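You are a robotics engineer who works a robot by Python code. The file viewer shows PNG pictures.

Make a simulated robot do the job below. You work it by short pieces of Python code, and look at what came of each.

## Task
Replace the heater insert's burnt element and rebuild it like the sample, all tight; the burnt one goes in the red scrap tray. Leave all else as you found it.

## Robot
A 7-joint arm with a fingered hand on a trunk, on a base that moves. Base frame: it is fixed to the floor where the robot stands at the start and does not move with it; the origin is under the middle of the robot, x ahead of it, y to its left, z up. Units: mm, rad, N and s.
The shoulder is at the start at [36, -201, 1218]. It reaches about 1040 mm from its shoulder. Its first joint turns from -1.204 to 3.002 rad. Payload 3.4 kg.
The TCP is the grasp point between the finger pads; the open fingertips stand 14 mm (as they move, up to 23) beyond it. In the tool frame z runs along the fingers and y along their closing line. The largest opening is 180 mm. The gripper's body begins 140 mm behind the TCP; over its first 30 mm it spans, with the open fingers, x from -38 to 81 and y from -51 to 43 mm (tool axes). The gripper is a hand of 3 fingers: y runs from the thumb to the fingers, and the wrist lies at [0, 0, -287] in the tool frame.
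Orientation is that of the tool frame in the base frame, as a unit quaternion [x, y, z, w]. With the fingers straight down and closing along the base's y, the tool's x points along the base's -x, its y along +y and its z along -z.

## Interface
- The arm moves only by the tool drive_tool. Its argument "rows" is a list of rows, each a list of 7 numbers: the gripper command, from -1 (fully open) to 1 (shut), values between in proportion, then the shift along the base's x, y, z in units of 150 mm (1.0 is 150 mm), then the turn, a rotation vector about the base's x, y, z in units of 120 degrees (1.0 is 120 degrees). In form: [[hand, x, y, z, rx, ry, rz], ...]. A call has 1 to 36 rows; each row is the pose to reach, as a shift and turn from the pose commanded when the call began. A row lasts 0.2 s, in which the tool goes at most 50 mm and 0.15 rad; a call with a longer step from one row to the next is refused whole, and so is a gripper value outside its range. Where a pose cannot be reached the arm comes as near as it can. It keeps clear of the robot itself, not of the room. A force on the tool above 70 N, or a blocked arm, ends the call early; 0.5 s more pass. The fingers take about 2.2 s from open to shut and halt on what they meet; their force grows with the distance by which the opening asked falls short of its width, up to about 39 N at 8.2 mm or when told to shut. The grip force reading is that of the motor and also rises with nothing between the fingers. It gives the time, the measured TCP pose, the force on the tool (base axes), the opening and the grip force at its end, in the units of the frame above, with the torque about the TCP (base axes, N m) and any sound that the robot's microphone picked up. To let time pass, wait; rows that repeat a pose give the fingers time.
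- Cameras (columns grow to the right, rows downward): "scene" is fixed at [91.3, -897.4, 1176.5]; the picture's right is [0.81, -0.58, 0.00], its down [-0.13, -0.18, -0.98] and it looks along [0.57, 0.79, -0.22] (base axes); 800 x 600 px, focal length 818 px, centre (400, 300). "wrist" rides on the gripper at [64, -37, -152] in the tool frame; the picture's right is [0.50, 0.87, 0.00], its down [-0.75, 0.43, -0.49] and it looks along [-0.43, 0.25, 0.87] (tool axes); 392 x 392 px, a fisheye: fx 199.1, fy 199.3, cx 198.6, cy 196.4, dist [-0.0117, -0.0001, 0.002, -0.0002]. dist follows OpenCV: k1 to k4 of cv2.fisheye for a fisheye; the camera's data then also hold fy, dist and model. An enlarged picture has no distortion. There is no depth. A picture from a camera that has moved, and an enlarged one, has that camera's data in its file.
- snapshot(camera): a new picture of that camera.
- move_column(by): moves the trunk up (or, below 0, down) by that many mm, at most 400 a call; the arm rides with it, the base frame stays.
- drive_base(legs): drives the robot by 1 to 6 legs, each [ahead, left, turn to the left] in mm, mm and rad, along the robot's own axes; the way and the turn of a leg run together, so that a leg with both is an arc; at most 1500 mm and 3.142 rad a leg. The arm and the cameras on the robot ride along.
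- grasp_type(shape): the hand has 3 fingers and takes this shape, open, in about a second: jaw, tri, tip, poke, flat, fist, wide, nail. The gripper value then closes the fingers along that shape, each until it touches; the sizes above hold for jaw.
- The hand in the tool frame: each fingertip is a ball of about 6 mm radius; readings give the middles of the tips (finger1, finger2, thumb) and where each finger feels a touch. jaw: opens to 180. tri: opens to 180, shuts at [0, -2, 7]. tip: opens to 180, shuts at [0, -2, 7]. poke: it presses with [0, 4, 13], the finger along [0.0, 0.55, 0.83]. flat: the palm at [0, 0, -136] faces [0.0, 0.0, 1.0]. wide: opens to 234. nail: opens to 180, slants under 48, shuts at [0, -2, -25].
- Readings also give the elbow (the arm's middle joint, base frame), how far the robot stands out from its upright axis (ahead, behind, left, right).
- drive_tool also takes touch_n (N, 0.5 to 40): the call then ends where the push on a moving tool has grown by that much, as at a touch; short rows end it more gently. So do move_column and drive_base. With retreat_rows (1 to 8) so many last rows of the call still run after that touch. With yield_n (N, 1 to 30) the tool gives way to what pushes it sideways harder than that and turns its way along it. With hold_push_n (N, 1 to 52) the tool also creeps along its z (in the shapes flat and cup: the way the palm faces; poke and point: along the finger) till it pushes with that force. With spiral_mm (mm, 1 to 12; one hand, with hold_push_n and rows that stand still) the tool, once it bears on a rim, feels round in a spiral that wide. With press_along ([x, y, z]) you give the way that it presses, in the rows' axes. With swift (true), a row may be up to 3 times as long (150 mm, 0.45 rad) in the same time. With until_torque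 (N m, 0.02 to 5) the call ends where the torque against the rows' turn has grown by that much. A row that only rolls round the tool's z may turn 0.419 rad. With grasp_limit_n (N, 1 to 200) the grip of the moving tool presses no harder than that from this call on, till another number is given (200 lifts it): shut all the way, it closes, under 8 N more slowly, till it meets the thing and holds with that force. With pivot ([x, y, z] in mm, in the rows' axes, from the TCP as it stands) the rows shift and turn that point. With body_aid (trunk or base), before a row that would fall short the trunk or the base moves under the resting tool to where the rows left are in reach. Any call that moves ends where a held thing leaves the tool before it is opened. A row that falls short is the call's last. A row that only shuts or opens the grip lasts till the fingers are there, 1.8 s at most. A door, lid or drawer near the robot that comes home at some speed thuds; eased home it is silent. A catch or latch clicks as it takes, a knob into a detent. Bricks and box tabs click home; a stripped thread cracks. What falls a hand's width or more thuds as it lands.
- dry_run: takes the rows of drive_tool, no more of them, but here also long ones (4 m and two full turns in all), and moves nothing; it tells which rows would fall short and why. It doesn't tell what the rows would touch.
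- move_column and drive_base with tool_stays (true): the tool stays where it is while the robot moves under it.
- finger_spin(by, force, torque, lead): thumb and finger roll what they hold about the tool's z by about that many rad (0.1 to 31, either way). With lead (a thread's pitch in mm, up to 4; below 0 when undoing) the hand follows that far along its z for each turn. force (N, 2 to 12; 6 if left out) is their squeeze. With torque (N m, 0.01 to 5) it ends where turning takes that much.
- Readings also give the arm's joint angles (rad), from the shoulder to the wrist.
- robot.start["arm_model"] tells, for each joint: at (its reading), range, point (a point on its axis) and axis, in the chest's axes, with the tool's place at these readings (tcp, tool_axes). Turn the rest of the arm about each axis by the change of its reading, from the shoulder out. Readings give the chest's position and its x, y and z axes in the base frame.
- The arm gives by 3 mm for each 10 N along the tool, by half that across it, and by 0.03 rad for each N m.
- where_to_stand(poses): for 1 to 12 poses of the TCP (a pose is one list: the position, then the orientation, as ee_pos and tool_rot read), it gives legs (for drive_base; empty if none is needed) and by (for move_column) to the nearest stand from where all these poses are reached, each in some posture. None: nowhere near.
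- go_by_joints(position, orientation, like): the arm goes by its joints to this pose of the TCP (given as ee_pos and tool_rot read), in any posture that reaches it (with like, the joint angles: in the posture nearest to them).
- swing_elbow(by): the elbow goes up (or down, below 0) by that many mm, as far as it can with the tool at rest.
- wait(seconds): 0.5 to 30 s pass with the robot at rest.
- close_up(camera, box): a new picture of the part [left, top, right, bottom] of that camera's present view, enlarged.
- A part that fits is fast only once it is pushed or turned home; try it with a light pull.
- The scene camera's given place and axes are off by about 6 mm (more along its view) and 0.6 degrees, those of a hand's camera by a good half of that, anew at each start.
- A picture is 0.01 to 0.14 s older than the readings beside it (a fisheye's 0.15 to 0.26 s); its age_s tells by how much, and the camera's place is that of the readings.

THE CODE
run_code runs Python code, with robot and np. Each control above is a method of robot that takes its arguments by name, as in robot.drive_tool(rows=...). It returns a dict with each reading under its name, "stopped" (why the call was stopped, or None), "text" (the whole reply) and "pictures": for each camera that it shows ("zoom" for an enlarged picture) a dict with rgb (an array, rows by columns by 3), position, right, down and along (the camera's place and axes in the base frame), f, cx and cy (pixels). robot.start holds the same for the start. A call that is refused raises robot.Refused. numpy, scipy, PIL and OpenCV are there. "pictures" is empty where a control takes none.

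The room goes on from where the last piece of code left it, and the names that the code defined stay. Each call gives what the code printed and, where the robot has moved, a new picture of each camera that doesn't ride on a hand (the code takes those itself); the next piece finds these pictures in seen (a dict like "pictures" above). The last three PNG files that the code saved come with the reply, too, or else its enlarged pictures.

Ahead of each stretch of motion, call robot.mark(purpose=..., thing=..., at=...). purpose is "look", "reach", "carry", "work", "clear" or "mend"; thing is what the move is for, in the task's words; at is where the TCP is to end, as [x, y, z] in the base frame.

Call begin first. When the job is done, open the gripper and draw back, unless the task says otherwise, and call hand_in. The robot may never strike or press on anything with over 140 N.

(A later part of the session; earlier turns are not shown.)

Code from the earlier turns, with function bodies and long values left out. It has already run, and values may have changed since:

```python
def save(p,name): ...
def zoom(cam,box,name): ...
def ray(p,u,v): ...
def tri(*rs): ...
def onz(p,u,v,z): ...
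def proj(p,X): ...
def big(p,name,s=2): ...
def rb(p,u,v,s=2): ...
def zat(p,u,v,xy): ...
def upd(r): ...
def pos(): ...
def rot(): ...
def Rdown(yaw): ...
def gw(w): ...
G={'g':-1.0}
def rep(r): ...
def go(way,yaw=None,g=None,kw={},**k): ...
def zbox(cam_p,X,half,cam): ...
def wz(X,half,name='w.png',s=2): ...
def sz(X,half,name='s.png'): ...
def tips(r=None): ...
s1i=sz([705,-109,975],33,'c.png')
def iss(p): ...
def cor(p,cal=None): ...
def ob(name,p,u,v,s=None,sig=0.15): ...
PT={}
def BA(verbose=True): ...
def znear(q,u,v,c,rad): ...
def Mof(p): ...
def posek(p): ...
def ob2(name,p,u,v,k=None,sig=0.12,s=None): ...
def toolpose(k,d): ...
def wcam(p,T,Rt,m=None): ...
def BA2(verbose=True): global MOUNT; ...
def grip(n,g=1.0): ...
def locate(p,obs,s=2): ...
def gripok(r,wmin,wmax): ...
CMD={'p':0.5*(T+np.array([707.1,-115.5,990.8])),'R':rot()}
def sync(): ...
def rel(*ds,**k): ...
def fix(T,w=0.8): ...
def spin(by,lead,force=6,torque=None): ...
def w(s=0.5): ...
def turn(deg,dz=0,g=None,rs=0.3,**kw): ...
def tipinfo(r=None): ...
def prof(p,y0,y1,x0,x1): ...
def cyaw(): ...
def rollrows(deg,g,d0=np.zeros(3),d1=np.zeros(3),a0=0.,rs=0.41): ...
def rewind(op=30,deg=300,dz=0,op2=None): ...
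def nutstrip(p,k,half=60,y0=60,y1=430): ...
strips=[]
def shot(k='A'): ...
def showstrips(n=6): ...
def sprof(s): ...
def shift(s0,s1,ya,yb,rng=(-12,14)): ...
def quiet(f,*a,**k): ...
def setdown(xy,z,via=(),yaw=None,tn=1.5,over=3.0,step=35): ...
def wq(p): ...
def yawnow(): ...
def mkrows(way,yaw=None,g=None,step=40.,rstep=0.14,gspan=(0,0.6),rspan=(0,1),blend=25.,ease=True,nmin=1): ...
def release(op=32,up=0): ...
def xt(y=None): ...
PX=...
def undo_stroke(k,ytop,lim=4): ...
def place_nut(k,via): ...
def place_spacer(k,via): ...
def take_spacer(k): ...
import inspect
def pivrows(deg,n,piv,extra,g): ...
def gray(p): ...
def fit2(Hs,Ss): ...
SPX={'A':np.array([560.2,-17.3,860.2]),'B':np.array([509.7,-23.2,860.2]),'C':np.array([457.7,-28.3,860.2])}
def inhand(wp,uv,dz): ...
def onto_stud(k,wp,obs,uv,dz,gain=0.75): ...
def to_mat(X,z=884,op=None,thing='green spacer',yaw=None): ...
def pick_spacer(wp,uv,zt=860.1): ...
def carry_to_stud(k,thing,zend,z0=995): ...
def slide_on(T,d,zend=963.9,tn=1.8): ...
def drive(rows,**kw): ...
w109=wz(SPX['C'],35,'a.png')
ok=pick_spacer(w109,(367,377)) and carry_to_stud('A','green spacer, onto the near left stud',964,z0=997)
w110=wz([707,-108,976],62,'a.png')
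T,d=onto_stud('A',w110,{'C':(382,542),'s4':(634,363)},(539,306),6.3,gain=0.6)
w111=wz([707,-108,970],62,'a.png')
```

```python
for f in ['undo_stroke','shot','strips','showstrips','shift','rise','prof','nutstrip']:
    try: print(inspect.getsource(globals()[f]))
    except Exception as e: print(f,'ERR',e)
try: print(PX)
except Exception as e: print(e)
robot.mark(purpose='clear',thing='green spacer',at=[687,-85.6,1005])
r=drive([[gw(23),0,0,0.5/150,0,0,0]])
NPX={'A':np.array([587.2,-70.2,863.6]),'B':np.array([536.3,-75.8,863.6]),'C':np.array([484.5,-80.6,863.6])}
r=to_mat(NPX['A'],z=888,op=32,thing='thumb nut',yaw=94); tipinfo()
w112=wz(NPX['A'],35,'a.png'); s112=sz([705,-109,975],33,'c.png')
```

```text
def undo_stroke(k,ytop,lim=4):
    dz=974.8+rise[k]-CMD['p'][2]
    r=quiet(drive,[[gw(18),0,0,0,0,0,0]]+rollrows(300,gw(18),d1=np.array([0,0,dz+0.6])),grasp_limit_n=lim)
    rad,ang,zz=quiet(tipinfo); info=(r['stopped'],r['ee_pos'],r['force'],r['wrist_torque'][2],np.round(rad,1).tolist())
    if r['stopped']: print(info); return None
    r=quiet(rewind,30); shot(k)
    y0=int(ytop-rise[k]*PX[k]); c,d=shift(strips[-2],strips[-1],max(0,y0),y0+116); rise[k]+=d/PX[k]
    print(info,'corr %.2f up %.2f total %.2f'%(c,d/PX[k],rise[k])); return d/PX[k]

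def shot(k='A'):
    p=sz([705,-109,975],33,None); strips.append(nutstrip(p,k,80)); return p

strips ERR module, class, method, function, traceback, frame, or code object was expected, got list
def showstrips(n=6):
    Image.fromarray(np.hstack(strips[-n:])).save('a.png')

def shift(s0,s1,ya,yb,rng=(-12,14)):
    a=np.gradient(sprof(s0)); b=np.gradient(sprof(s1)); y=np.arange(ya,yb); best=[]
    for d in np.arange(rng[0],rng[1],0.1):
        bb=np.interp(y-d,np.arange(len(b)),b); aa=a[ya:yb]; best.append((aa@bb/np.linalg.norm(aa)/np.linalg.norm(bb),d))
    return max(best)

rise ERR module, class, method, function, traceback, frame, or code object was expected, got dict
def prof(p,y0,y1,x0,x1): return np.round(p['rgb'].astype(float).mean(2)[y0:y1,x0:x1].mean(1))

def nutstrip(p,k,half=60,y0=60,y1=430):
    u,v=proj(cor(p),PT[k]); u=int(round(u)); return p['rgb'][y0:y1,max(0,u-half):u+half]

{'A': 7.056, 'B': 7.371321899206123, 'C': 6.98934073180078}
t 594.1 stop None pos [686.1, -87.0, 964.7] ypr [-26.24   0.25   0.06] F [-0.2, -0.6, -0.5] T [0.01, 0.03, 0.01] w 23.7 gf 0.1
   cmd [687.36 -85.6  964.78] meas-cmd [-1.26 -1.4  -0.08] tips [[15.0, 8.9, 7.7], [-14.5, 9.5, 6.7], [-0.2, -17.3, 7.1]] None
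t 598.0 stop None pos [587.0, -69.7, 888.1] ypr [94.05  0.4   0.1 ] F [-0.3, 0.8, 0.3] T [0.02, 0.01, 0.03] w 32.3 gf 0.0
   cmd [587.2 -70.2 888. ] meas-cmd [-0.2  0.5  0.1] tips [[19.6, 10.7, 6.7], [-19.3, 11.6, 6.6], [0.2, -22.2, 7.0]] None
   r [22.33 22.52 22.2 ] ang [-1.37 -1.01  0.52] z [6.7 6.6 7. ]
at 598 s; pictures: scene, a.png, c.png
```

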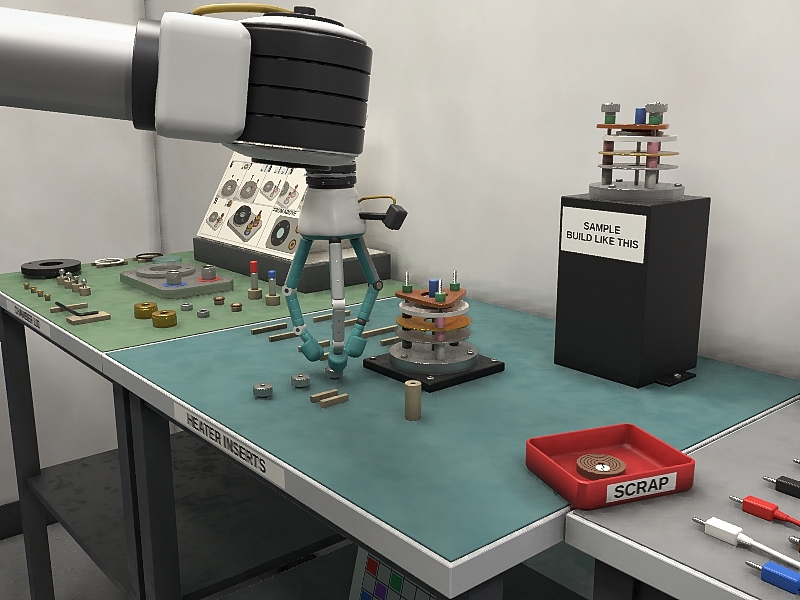

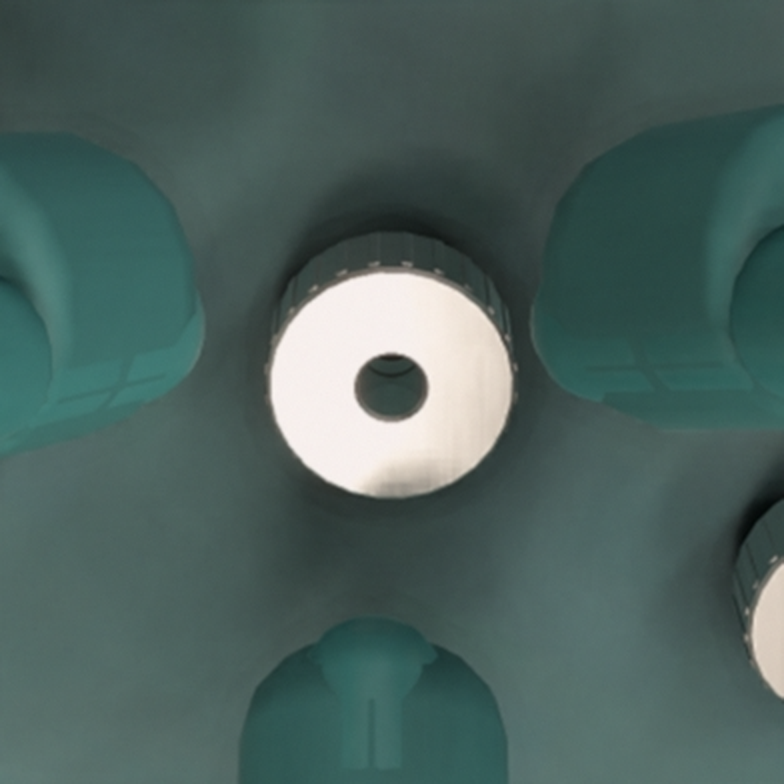

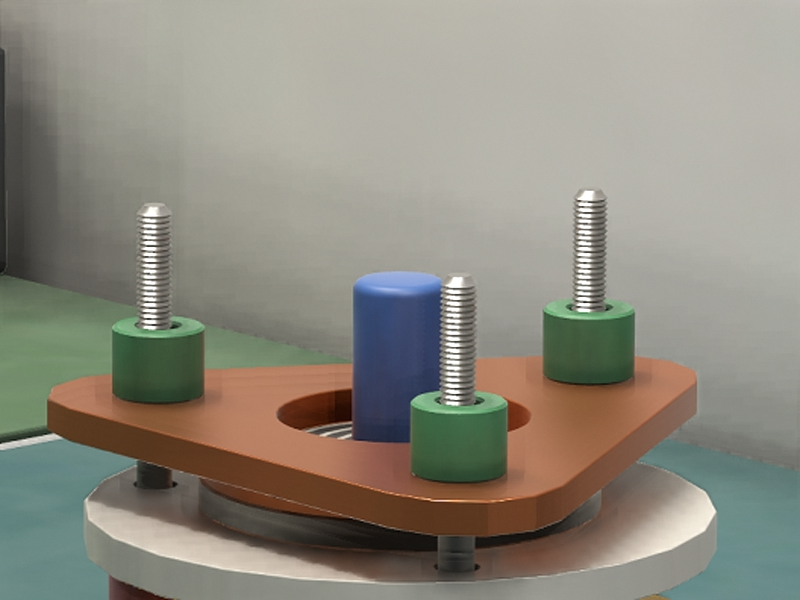

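```python
def pick_nut(wp,uv,zt=863.6):
    X=onz(wq(wp),uv[0]/2,uv[1]/2,zt); d=X-pos(); print('nut',X,'d',d)
    p=0.5*(CMD['p']+d)+0.5*X; zc=865.6
    r=go([[p[0],p[1],zc+9],[p[0],p[1],zc]],step=7,blend=2,kw=dict(touch_n=2.5))
    dz=np.clip(865.7-pos()[2],-2,0) if pos()[2]>867 else 0
    rows=[[gw(18),0,0,dz/150,0,0,0]]
    if dz: rows=[[G['g'],0,0,dz/150,0,0,0]]+rows
    r=drive(rows,grasp_limit_n=4); rad,ang,zz=tipinfo()
    return (not r['stopped']) and rad.mean()>14
ok=pick_nut(w112,(392,387)); zg=pos()[2]
ok=ok and carry_to_stud('A','thumb nut, onto the near left stud',978,z0=998); print(ok)
w113=wz([700,-100,976],62,'a.png'); s113=sz([692,-95,980],35,'c.png')
print({k:np.round(proj(wq(w113),PT[k])*2,1) for k in ('A','B','C','pin','s1','s2','s3','s4')})
```

```text
nut [584.52 -69.69 863.6 ] d [ -2.48   0.01 -24.5 ]
t 599.5 stop None pos [584.0, -70.2, 867.0] ypr [93.97  0.24  0.09] F [-0.1, 0.1, -0.1] T [-0.03, -0.03, 0.01] w 32.3 gf 0.1
   cmd [584.62 -69.94 865.6 ] meas-cmd [-0.62 -0.26  1.4 ] tips [[19.6, 10.7, 6.7], [-19.3, 11.6, 6.6], [0.2, -22.2, 7.0]] None
t 600.6 stop None pos [583.4, -69.7, 865.7] ypr [93.97  0.24  0.09] F [0.6, 0.0, 0.8] T [0.01, 0.01, 0.0] w 20.3 gf 2.3
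   cmd [584.62 -69.94 865.6 ] meas-cmd [-1.22  0.24  0.1 ] tips [[12.1, 7.8, 6.3], [-11.7, 6.9, 7.9], [-0.3, -16.6, 7.2]] [[8.3, 4.1, 7.3], [-9.2, 3.2, 6.3], [-0.1, -12.5, 6.8]]
   r [14.4  13.58 16.6 ] ang [ 2.81 -0.53 -1.04] z [6.3 7.9 7.2]
t 602.1 stop None pos [584.1, -69.0, 883.6] ypr [93.97  0.24  0.09] F [-0.1, 0.1, 0.6] T [0.01, -0.02, -0.01] w 20.5 gf 3.3
   cmd [584.62 -69.94 881.6 ] meas-cmd [-0.52  0.94  2.  ] tips [[12.9, 7.3, 6.3], [-12.2, 6.2, 7.4], [-0.3, -16.6, 7.2]] [[9.0, 4.7, 7.2], [-9.1, 3.1, 6.4], [-0.1, -12.0, 6.7]]
   r [14.82 13.69 16.6 ] ang [-0.49  3.06 -1.04] z [6.3 7.4 7.2]
t 604.4 stop None pos [685.8, -87.0, 999.3] ypr [93.97  0.32  0.17] F [0.2, 0.4, 0.4] T [0.0, 0.0, -0.02] w 20.1 gf 4.4
   cmd [686.77 -85.84 998.  ] meas-cmd [-0.97 -1.16  1.3 ] tips [[12.9, 7.3, 6.3], [-12.2, 6.2, 7.4], [-0.3, -16.6, 7.2]] [[8.9, 3.8, 7.0], [-8.5, 2.8, 6.5], [-0.4, -12.3, 6.8]]
   r [14.82 13.69 16.6 ] ang [-0.49  3.06 -1.04] z [6.3 7.4 7.2]
True
{'A': array([396.2, 533.6]), 'B': array([598.8, 190.7]), 'C': array([177.3, 195.7]), 'pin': array([391.1, 309.9]), 's1': array([479. , 511.6]), 's2': array([718. , 126.8]), 's3': array([ 295.7, -158.3]), 's4': array([105.1, 311.7])}
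at 604 s; pictures: scene, a.png, c.png
```

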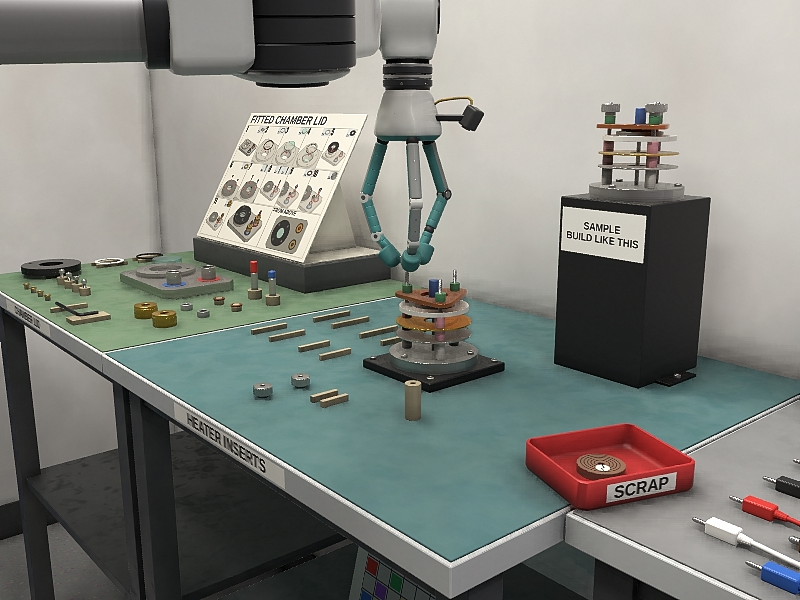

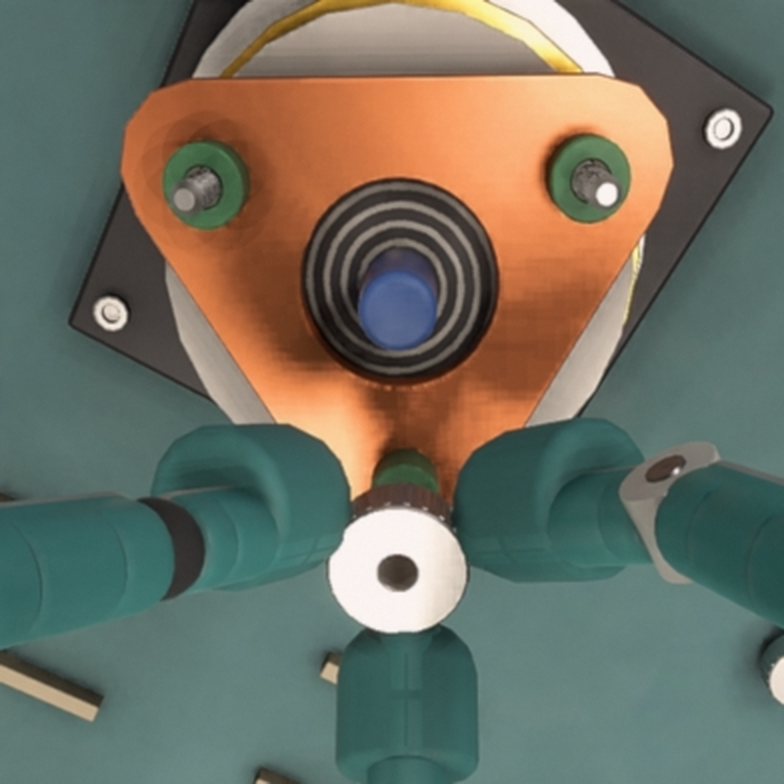

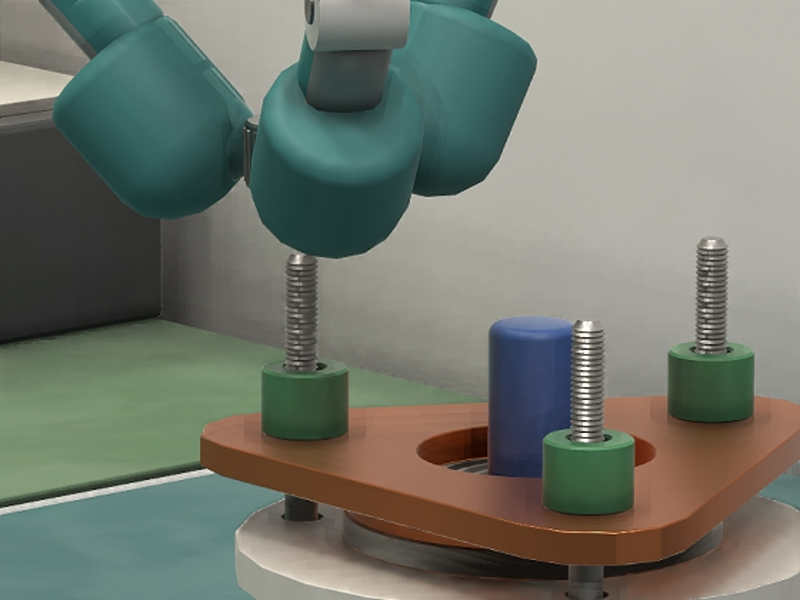

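```python
T,d=onto_stud('A',w113,{'B':(606,193),'C':(184,199),'s2':(723,128),'s4':(111,312)},(398,572),2.1,gain=0.65)
dz=T[2]-993.0
r=drive([[G['g'],d[0]/150,d[1]/150,-dz*s/150,0,0,0] for s in (0.4,1)],touch_n=2)
w114=wz([700,-100,976],62,'a.png'); s114=sz([692,-95,980],35,'c.png')
print({k:np.round(proj(wq(w114),PT[k])*2,1) for k in ('A','B','C','pin','s1','s2','s3','s4')})
```

```text
true tcp [686.84 -86.78 999.57] d [ 1.04  0.22  0.27  0.12 -0.05  0.  ] cost 3.3
part [688.97 -87.57 997.47] needs [-1.81  2.12]
t 605.3 stop None pos [682.9, -85.2, 991.2] ypr [93.97  0.32  0.17] F [0.7, 0.9, 0.9] T [-0.01, 0.04, -0.01] w 19.9 gf 4.0
   cmd [685.59 -84.46 991.43] meas-cmd [-2.69 -0.74 -0.23] tips [[12.9, 7.3, 6.3], [-12.2, 6.2, 7.4], [-0.3, -16.6, 7.2]] [[9.6, 3.0, 6.6], [-9.3, 2.7, 6.9], [-0.1, -13.7, 6.6]]
{'A': array([407.2, 536.1]), 'B': array([619.4, 174.4]), 'C': array([174.4, 179.7]), 'pin': array([401.2, 301.2]), 's1': array([496.1, 513. ]), 's2': array([742.6, 115.1]), 's3': array([ 304.6, -182.4]), 's4': array([110.1, 306.9])}
at 605 s; pictures: scene, a.png, c.png
```

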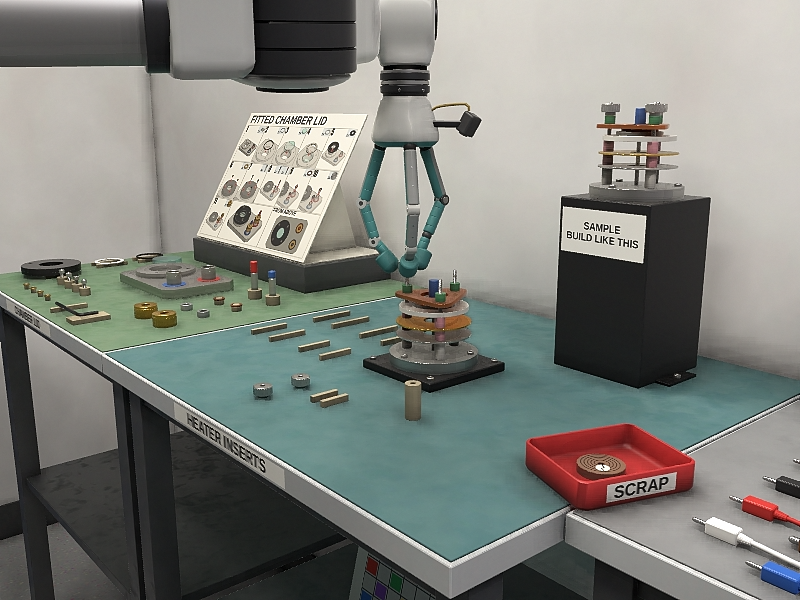

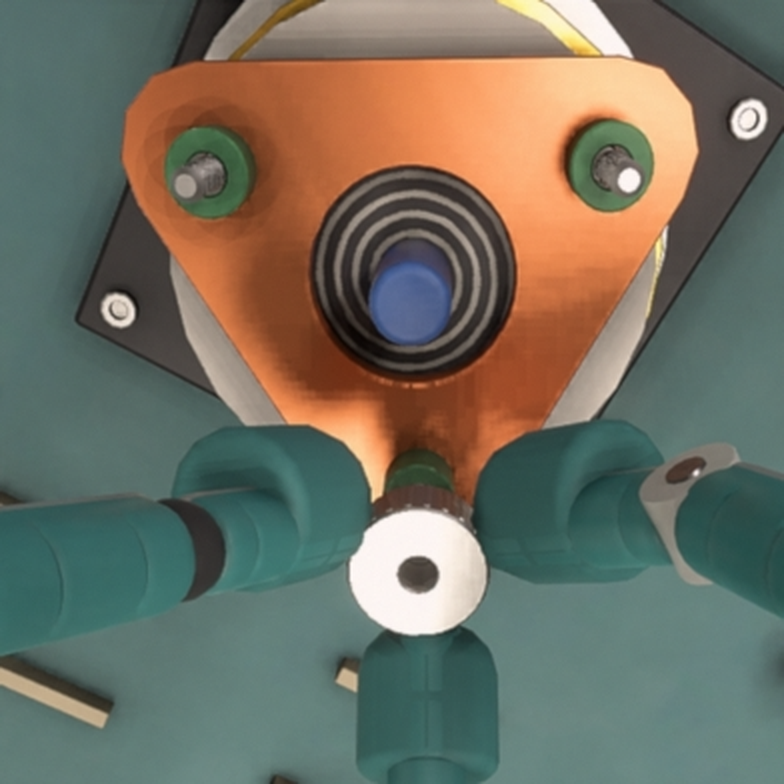

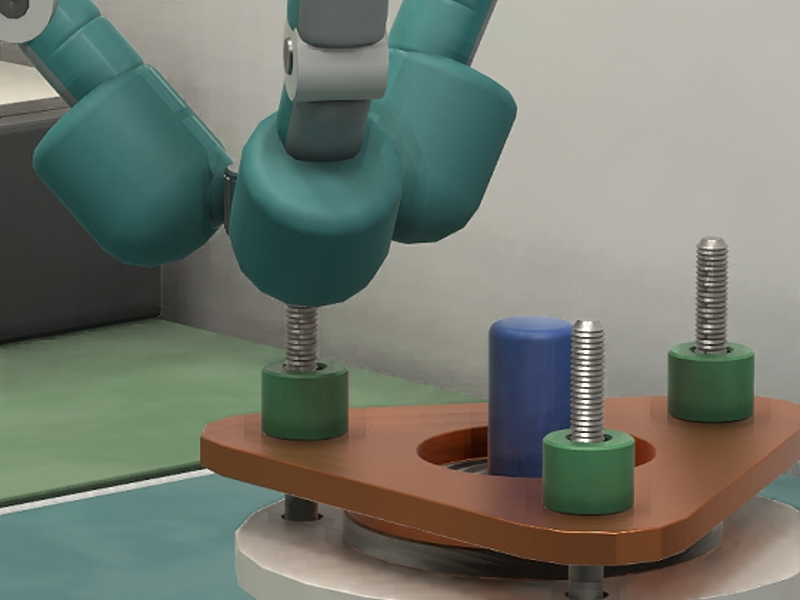

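```python
import inspect
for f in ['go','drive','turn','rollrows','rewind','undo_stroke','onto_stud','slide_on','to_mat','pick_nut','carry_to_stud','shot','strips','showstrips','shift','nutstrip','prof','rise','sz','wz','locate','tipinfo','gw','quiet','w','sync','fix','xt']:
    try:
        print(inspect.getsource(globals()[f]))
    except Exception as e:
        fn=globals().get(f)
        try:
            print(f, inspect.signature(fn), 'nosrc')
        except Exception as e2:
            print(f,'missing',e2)
print(CMD['p'], pos(), yawnow(), G)
```

```text
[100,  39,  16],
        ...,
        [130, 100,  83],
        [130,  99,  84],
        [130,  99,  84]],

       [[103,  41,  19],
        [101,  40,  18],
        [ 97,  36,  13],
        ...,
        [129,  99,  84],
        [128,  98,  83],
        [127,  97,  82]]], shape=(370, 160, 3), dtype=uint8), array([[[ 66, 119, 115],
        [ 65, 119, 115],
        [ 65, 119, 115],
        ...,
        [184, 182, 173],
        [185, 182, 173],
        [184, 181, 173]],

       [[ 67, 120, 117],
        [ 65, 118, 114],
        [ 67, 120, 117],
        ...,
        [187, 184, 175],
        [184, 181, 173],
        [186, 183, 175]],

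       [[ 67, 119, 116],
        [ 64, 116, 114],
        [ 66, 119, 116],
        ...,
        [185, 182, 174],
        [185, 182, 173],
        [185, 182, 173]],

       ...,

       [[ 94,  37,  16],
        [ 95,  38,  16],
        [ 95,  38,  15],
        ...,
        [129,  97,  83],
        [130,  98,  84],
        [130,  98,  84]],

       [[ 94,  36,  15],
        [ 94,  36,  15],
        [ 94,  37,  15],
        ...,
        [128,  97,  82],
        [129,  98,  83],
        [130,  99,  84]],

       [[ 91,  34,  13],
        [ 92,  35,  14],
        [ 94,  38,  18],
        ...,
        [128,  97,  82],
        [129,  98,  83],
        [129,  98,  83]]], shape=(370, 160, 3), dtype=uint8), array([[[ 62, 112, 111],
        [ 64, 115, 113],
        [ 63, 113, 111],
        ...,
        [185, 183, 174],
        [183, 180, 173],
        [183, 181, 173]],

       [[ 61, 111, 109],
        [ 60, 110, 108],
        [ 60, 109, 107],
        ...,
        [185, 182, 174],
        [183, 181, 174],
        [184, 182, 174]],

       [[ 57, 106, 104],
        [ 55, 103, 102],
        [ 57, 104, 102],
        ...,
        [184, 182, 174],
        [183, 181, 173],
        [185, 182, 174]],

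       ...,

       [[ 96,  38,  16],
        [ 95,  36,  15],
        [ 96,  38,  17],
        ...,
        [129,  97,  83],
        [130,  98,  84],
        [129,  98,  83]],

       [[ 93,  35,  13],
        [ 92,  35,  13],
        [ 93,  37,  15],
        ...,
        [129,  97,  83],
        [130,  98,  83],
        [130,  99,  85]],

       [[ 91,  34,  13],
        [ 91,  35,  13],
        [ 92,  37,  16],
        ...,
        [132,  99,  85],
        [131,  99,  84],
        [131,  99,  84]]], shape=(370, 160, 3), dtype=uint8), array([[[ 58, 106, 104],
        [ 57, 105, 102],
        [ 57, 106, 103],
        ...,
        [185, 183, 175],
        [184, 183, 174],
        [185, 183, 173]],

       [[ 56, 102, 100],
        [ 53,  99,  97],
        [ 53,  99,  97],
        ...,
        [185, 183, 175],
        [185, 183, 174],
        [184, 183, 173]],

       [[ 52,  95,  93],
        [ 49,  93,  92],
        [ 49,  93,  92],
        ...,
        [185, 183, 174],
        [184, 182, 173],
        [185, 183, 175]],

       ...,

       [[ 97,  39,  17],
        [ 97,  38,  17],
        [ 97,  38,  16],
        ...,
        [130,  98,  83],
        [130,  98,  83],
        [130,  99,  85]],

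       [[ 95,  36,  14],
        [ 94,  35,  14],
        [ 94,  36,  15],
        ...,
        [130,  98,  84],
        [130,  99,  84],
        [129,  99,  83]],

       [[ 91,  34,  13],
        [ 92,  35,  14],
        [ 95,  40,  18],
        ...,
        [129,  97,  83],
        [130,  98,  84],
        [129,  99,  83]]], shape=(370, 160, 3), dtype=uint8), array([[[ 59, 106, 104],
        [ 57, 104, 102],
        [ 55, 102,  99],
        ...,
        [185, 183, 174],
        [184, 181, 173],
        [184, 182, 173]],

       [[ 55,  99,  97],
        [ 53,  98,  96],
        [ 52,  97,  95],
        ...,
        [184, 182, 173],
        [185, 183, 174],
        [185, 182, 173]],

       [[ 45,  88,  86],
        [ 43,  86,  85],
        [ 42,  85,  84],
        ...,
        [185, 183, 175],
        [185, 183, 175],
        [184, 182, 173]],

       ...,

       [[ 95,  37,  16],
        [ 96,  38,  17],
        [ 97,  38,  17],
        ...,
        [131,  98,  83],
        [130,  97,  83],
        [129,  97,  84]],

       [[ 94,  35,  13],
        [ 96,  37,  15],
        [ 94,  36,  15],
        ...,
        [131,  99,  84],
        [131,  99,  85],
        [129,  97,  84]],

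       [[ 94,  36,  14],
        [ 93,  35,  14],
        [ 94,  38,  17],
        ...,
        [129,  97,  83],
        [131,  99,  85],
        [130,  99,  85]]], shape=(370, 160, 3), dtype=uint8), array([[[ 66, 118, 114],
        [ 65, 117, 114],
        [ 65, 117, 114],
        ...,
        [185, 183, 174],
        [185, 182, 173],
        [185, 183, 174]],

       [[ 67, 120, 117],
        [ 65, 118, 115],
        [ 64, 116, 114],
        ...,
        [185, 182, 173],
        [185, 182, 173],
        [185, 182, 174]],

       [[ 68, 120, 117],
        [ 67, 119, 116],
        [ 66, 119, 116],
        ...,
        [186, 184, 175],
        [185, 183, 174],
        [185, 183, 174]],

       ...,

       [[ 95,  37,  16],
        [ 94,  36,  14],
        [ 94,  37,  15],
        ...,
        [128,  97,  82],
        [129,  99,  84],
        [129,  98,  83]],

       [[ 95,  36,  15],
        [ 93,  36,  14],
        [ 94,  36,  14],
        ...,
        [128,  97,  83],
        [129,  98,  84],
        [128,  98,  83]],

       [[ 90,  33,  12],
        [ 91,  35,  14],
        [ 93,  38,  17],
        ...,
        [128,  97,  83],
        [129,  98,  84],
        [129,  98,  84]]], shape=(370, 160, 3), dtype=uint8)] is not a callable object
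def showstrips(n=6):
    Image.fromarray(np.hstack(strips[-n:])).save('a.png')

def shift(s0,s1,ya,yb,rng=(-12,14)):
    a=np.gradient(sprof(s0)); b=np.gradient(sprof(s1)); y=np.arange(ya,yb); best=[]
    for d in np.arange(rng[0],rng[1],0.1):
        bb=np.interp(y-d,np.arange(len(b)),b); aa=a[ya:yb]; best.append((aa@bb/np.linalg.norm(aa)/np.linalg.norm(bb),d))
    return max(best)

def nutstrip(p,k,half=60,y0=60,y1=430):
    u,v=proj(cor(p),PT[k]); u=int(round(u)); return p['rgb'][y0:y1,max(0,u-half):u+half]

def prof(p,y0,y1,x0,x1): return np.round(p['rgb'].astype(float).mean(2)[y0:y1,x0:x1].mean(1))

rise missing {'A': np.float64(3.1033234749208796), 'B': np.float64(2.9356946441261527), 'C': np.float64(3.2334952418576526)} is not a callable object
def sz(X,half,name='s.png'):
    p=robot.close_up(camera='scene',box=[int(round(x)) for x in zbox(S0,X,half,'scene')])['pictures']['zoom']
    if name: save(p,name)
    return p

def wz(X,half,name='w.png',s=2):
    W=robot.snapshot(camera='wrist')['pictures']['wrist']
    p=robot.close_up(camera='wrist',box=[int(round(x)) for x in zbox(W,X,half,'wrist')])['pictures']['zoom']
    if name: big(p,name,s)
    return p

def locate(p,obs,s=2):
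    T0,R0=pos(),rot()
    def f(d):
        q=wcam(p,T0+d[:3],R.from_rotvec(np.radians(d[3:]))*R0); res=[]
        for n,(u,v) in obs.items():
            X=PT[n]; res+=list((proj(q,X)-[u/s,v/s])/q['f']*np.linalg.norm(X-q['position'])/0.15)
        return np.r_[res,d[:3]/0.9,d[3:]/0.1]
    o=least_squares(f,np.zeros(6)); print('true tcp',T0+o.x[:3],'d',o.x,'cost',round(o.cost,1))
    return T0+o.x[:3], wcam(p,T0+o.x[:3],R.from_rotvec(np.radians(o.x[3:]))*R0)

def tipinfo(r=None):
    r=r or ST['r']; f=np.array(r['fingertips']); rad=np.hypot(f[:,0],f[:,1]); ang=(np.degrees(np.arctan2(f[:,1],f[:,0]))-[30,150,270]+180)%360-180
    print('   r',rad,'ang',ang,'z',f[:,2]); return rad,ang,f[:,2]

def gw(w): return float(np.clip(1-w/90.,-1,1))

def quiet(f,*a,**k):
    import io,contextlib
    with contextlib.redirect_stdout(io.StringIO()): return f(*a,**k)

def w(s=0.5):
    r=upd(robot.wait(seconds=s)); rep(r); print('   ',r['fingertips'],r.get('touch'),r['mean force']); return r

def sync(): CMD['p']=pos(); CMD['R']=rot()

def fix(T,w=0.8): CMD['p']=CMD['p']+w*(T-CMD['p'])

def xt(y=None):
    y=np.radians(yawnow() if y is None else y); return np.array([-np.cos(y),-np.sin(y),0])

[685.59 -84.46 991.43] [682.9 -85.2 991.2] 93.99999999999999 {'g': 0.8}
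at 605 s; pictures: none, as the robot has not moved
```

```python
big(w114,'w.png',2); save(s114,'s.png'); save(s1i,'a.png')
T,d=onto_stud('A',w114,{'B':(629,179),'C':(184,185),'s2':(748,118),'s4':(118,310)},(418,574),2.1)
print(T,d)
```

```text
true tcp [684.41 -84.98 991.56] d [ 1.51  0.22  0.36  0.03 -0.08 -0.08] cost 4.2
part [686.56 -85.62 989.46] needs [0.61 0.17]
[684.41 -84.98 991.56] [0.46 0.13]
at 605 s; pictures: w.png, s.png, a.png
```

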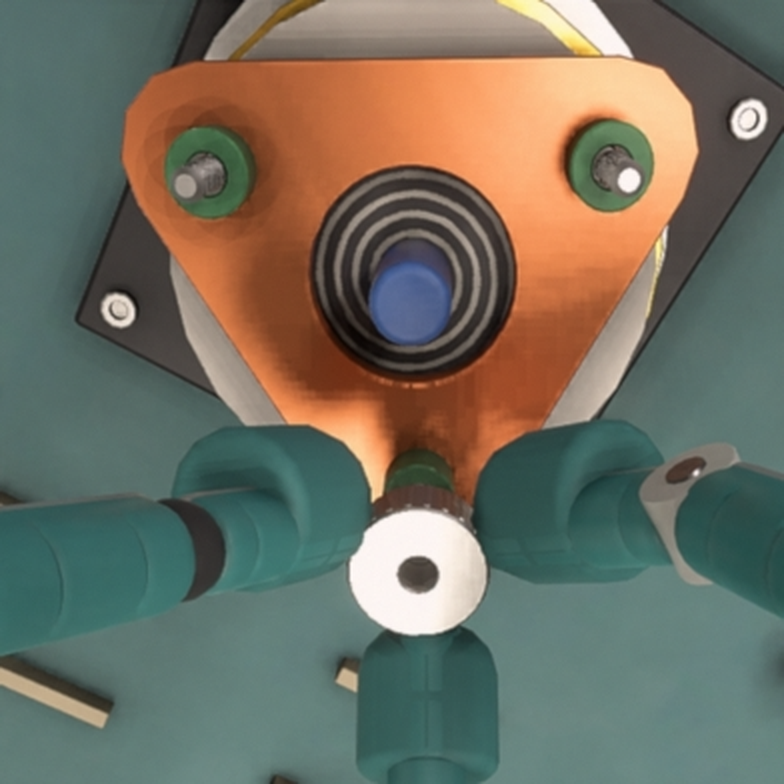

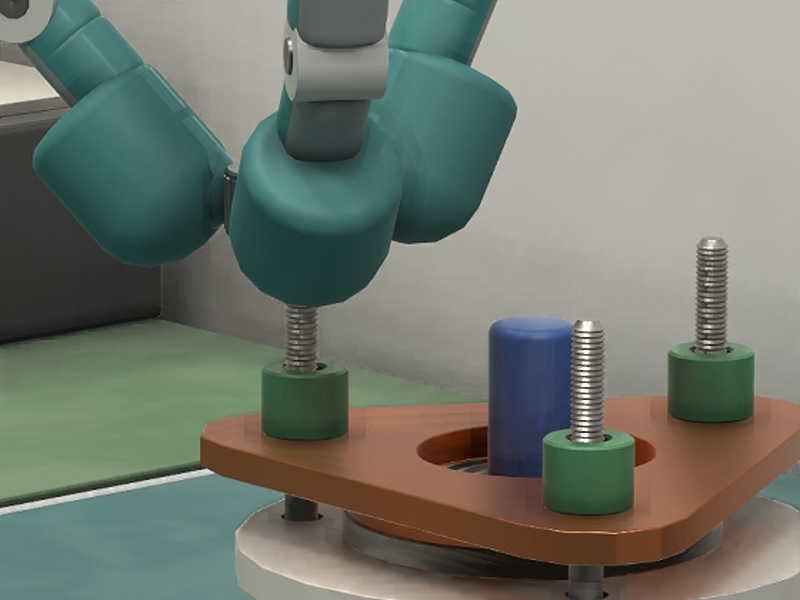

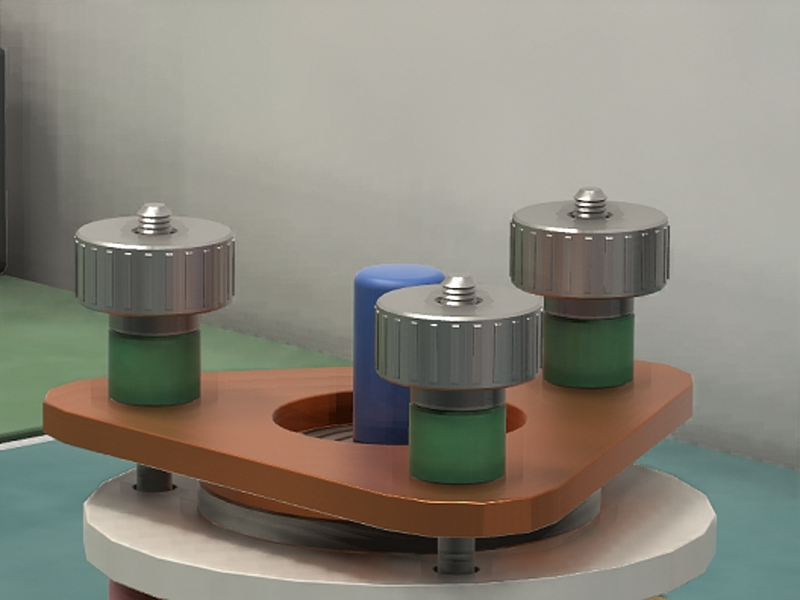

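```python
robot.mark(purpose='carry',thing='thumb nut, onto the near left stud',at=[685,-85,978])
def nut_on(d,tot,tn=1.8):
    zs=[0.7,2,3.5,5,7,9,11,tot-1.2,tot]
    return drive([[G['g'],d[0]/150,d[1]/150,-z/150,0,0,0] for z in zs],touch_n=tn)
r=nut_on(d,14.2); tipinfo()
w115=wz(PT['A']+[12,-8,0],42,'w.png'); s115=sz([705,-109,975],33,'s.png')
```

```text
t 607.1 stop stopped in row 7: the force on the tool changed by as much as was asked; the commanded pose now lies on the row's line, as far along as the tool got pos [685.5, -84.6, 986.0] ypr [93.97  0.32  0.17] F [-2.0, 0.4, 0.0] T [-0.03, 0.03, 0.0] w 21.0 gf 4.3
   cmd [686.05 -84.33 986.  ] meas-cmd [-0.55 -0.27  0.  ] tips [[11.9, 7.1, 6.3], [-11.9, 5.8, 6.0], [-0.3, -16.6, 7.2]] [[8.4, 2.2, 7.3], [-8.8, 3.0, 5.6], [-0.8, -11.9, 7.8]]
   r [13.86 13.24 16.6 ] ang [ 0.82  4.02 -1.04] z [6.3 6.  7.2]
at 607 s; pictures: scene, w.png, s.png
```

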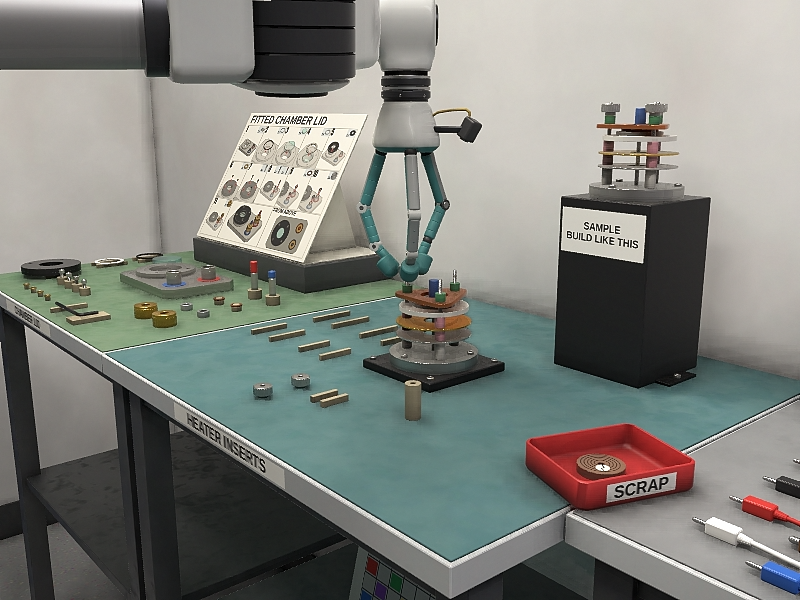

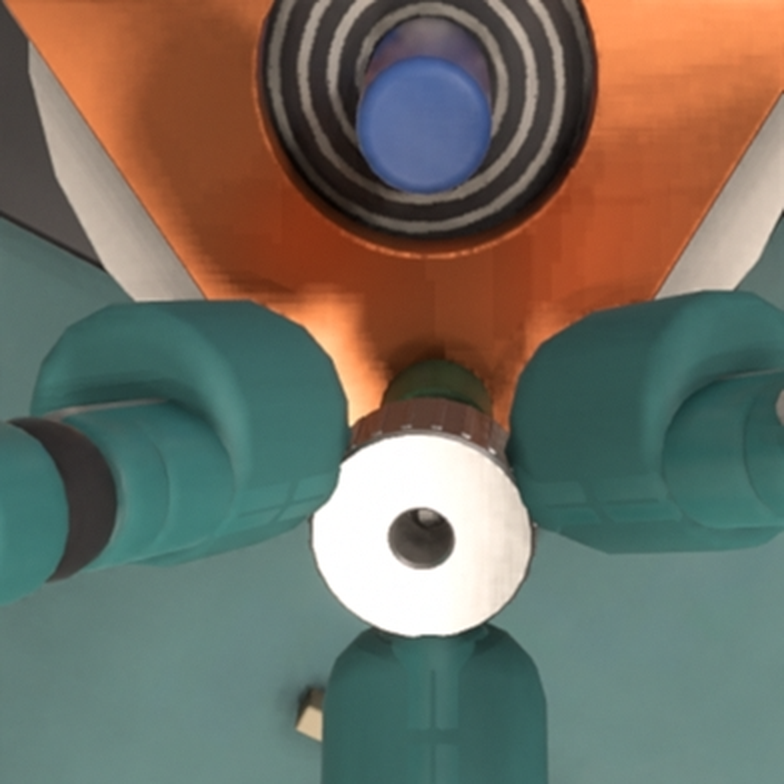

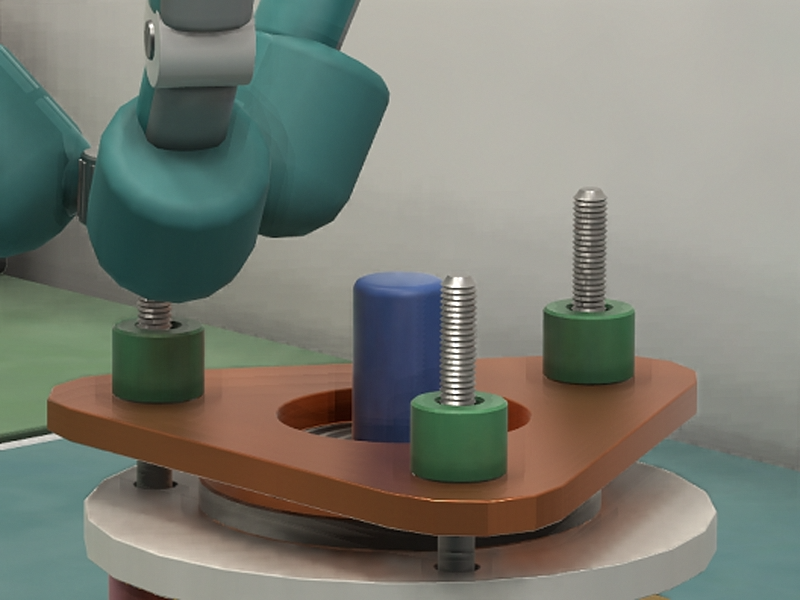

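```python
g=G['g']
r=drive([[g,-0.8/150,0,-z/150,0,0,0] for z in [0.7,2,3.5,5,6.5,7.7,8.6]],touch_n=2.5); tipinfo()
w116=wz(PT['A']+[12,-8,0],42,'w.png'); s116=sz([705,-109,975],33,'s.png')
```

```text
t 608.9 stop None pos [685.2, -84.8, 978.6] ypr [93.97  0.24  0.09] F [0.9, 0.9, 0.2] T [-0.03, -0.01, -0.01] w 21.5 gf 4.4
   cmd [685.25 -84.33 977.4 ] meas-cmd [-0.05 -0.47  1.2 ] tips [[13.5, 7.1, 6.4], [-12.0, 6.8, 5.6], [-0.2, -17.6, 6.3]] [[9.3, 4.5, 6.3], [-10.0, 3.1, 6.7], [0.3, -11.9, 6.2]]
   r [15.25 13.79 17.6 ] ang [-2.26  0.46 -0.65] z [6.4 5.6 6.3]
at 609 s; pictures: scene, w.png, s.png
```

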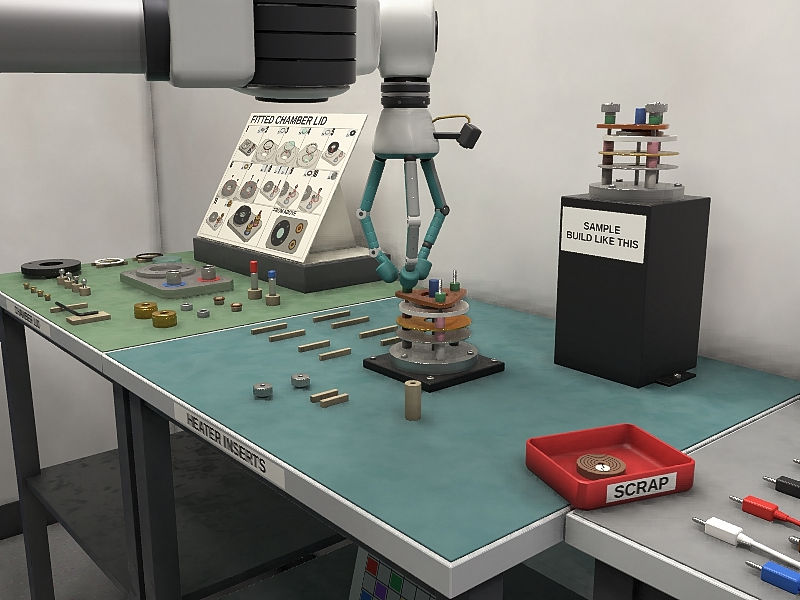

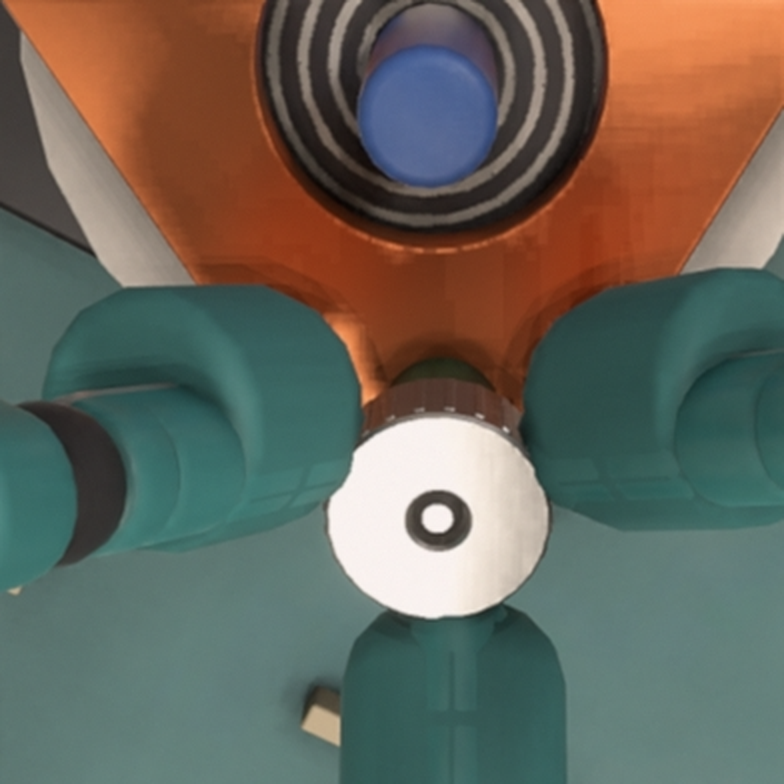

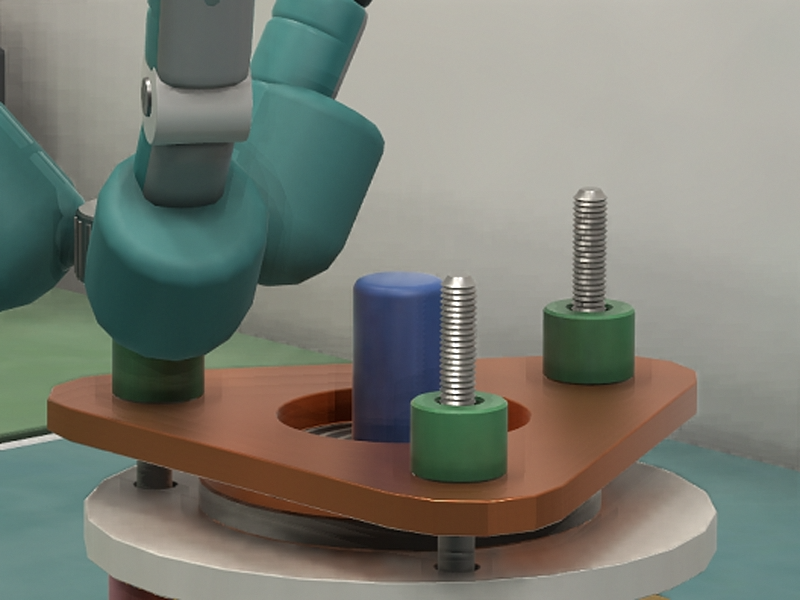

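```python
robot.mark(purpose='work',thing='thumb nut on the near left stud, run it down',at=[687,-85,976])
g=G['g']
dxy=np.array([687.0,-85.2])-CMD['p'][:2]
rows=rollrows(-280,g); n=len(rows)
for i,q in enumerate(rows):
    s=min(1,(i+1)/4); q[1]=dxy[0]*s/150; q[2]=dxy[1]*s/150; q[3]=-(0.6*s+0.6*(i+1)/n)/150
r=drive(rows,until_torque=0.12); tipinfo()
s117=shot('A'); save(s117,'s.png'); print(r['joints'] if 'joints' in r else [k for k in r.keys()])
```

```text
t 612.2 stop None pos [687.1, -86.7, 977.3] ypr [173.93   0.23  -0.01] F [-0.3, -2.3, 0.7] T [-0.03, -0.02, 0.05] w 19.6 gf 4.4
   cmd [687.  -85.2 976.2] meas-cmd [ 0.1 -1.5  1.1] tips [[11.6, 7.2, 7.3], [-11.6, 7.5, 7.5], [-0.4, -16.5, 7.0]] [[8.8, 5.1, 6.2], [-9.3, 3.8, 7.0], [-0.5, -11.5, 7.3]]
   r [13.65 13.81 16.5 ] ang [ 1.83 -2.88 -1.39] z [7.3 7.5 7. ]
['stopped', 'text', 't', 'ee_pos', 'tool_rot', 'force', 'wrist_torque', 'width', 'gripper_force', 'shape', 'fingertips', 'touch', 'joint angles', 'elbow', "joints allow a turn about the tool's z of", 'trunk travel left (down, up)', 'robot x, y, heading', 'stands out', 'chest position', 'chest axes', 'pictures']
at 612 s; pictures: scene, s.png
```

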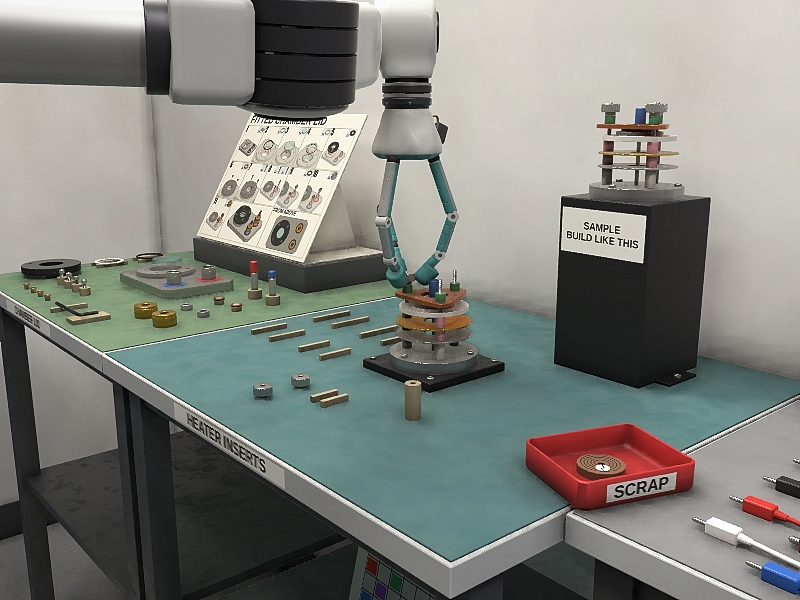

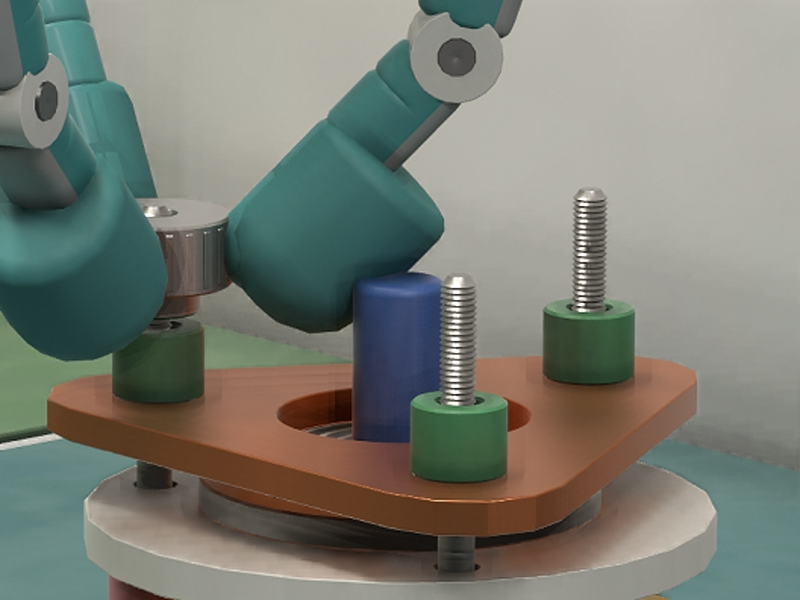

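```python
def do_stroke(k,z,deg=300,lim=4,ut=0.1):
    dz=z-CMD['p'][2]
    r=quiet(drive,[[gw(18),0,0,0,0,0,0]]+rollrows(-deg,gw(18),d1=np.array([0,0,dz])),grasp_limit_n=lim,until_torque=ut)
    rad,ang,zz=quiet(tipinfo); print(r['t'],r['stopped'],r['ee_pos'],r['force'],r['wrist_torque'],np.round(rad,1).tolist(),np.round(ang,1).tolist(),'yaw',round(yawnow(),1))
    return r
r=rewind(30,-300,dz=0.8); shot('A'); print(yawnow())
r=do_stroke('A',976.3)
if not r['stopped']:
    r=quiet(rewind,30,-300); shot('A')
    r=do_stroke('A',975.7)
p=shot('A'); save(p,'s.png'); strips.append(nutstrip(s1i,'A',80)); showstrips(5)
```

```text
t 616.7 stop None pos [688.3, -86.8, 977.6] ypr [113.92   0.22   0.13] F [0.1, -0.4, 0.4] T [0.01, -0.07, -0.02] w 30.2 gf 0.1
   cmd [687.  -85.2 977. ] meas-cmd [ 1.3 -1.6  0.6] tips [[17.6, 10.7, 7.4], [-17.3, 10.4, 7.1], [-0.4, -21.2, 7.2]] None
113.99999999999996
621.0 None [687.9, -85.4, 977.0] [3.4, 1.4, 0.9] [0.01, -0.04, 0.01] [15.4, 15.4, 15.4] [-2.1, 0.4, -1.9] yaw -186.0
629.7 None [686.3, -86.2, 975.3] [-2.3, 0.6, 0.3] [-0.01, 0.03, 0.01] [15.0, 15.2, 14.3] [-3.4, 2.6, -2.8] yaw -186.0
at 630 s; pictures: scene, s.png, a.png
```

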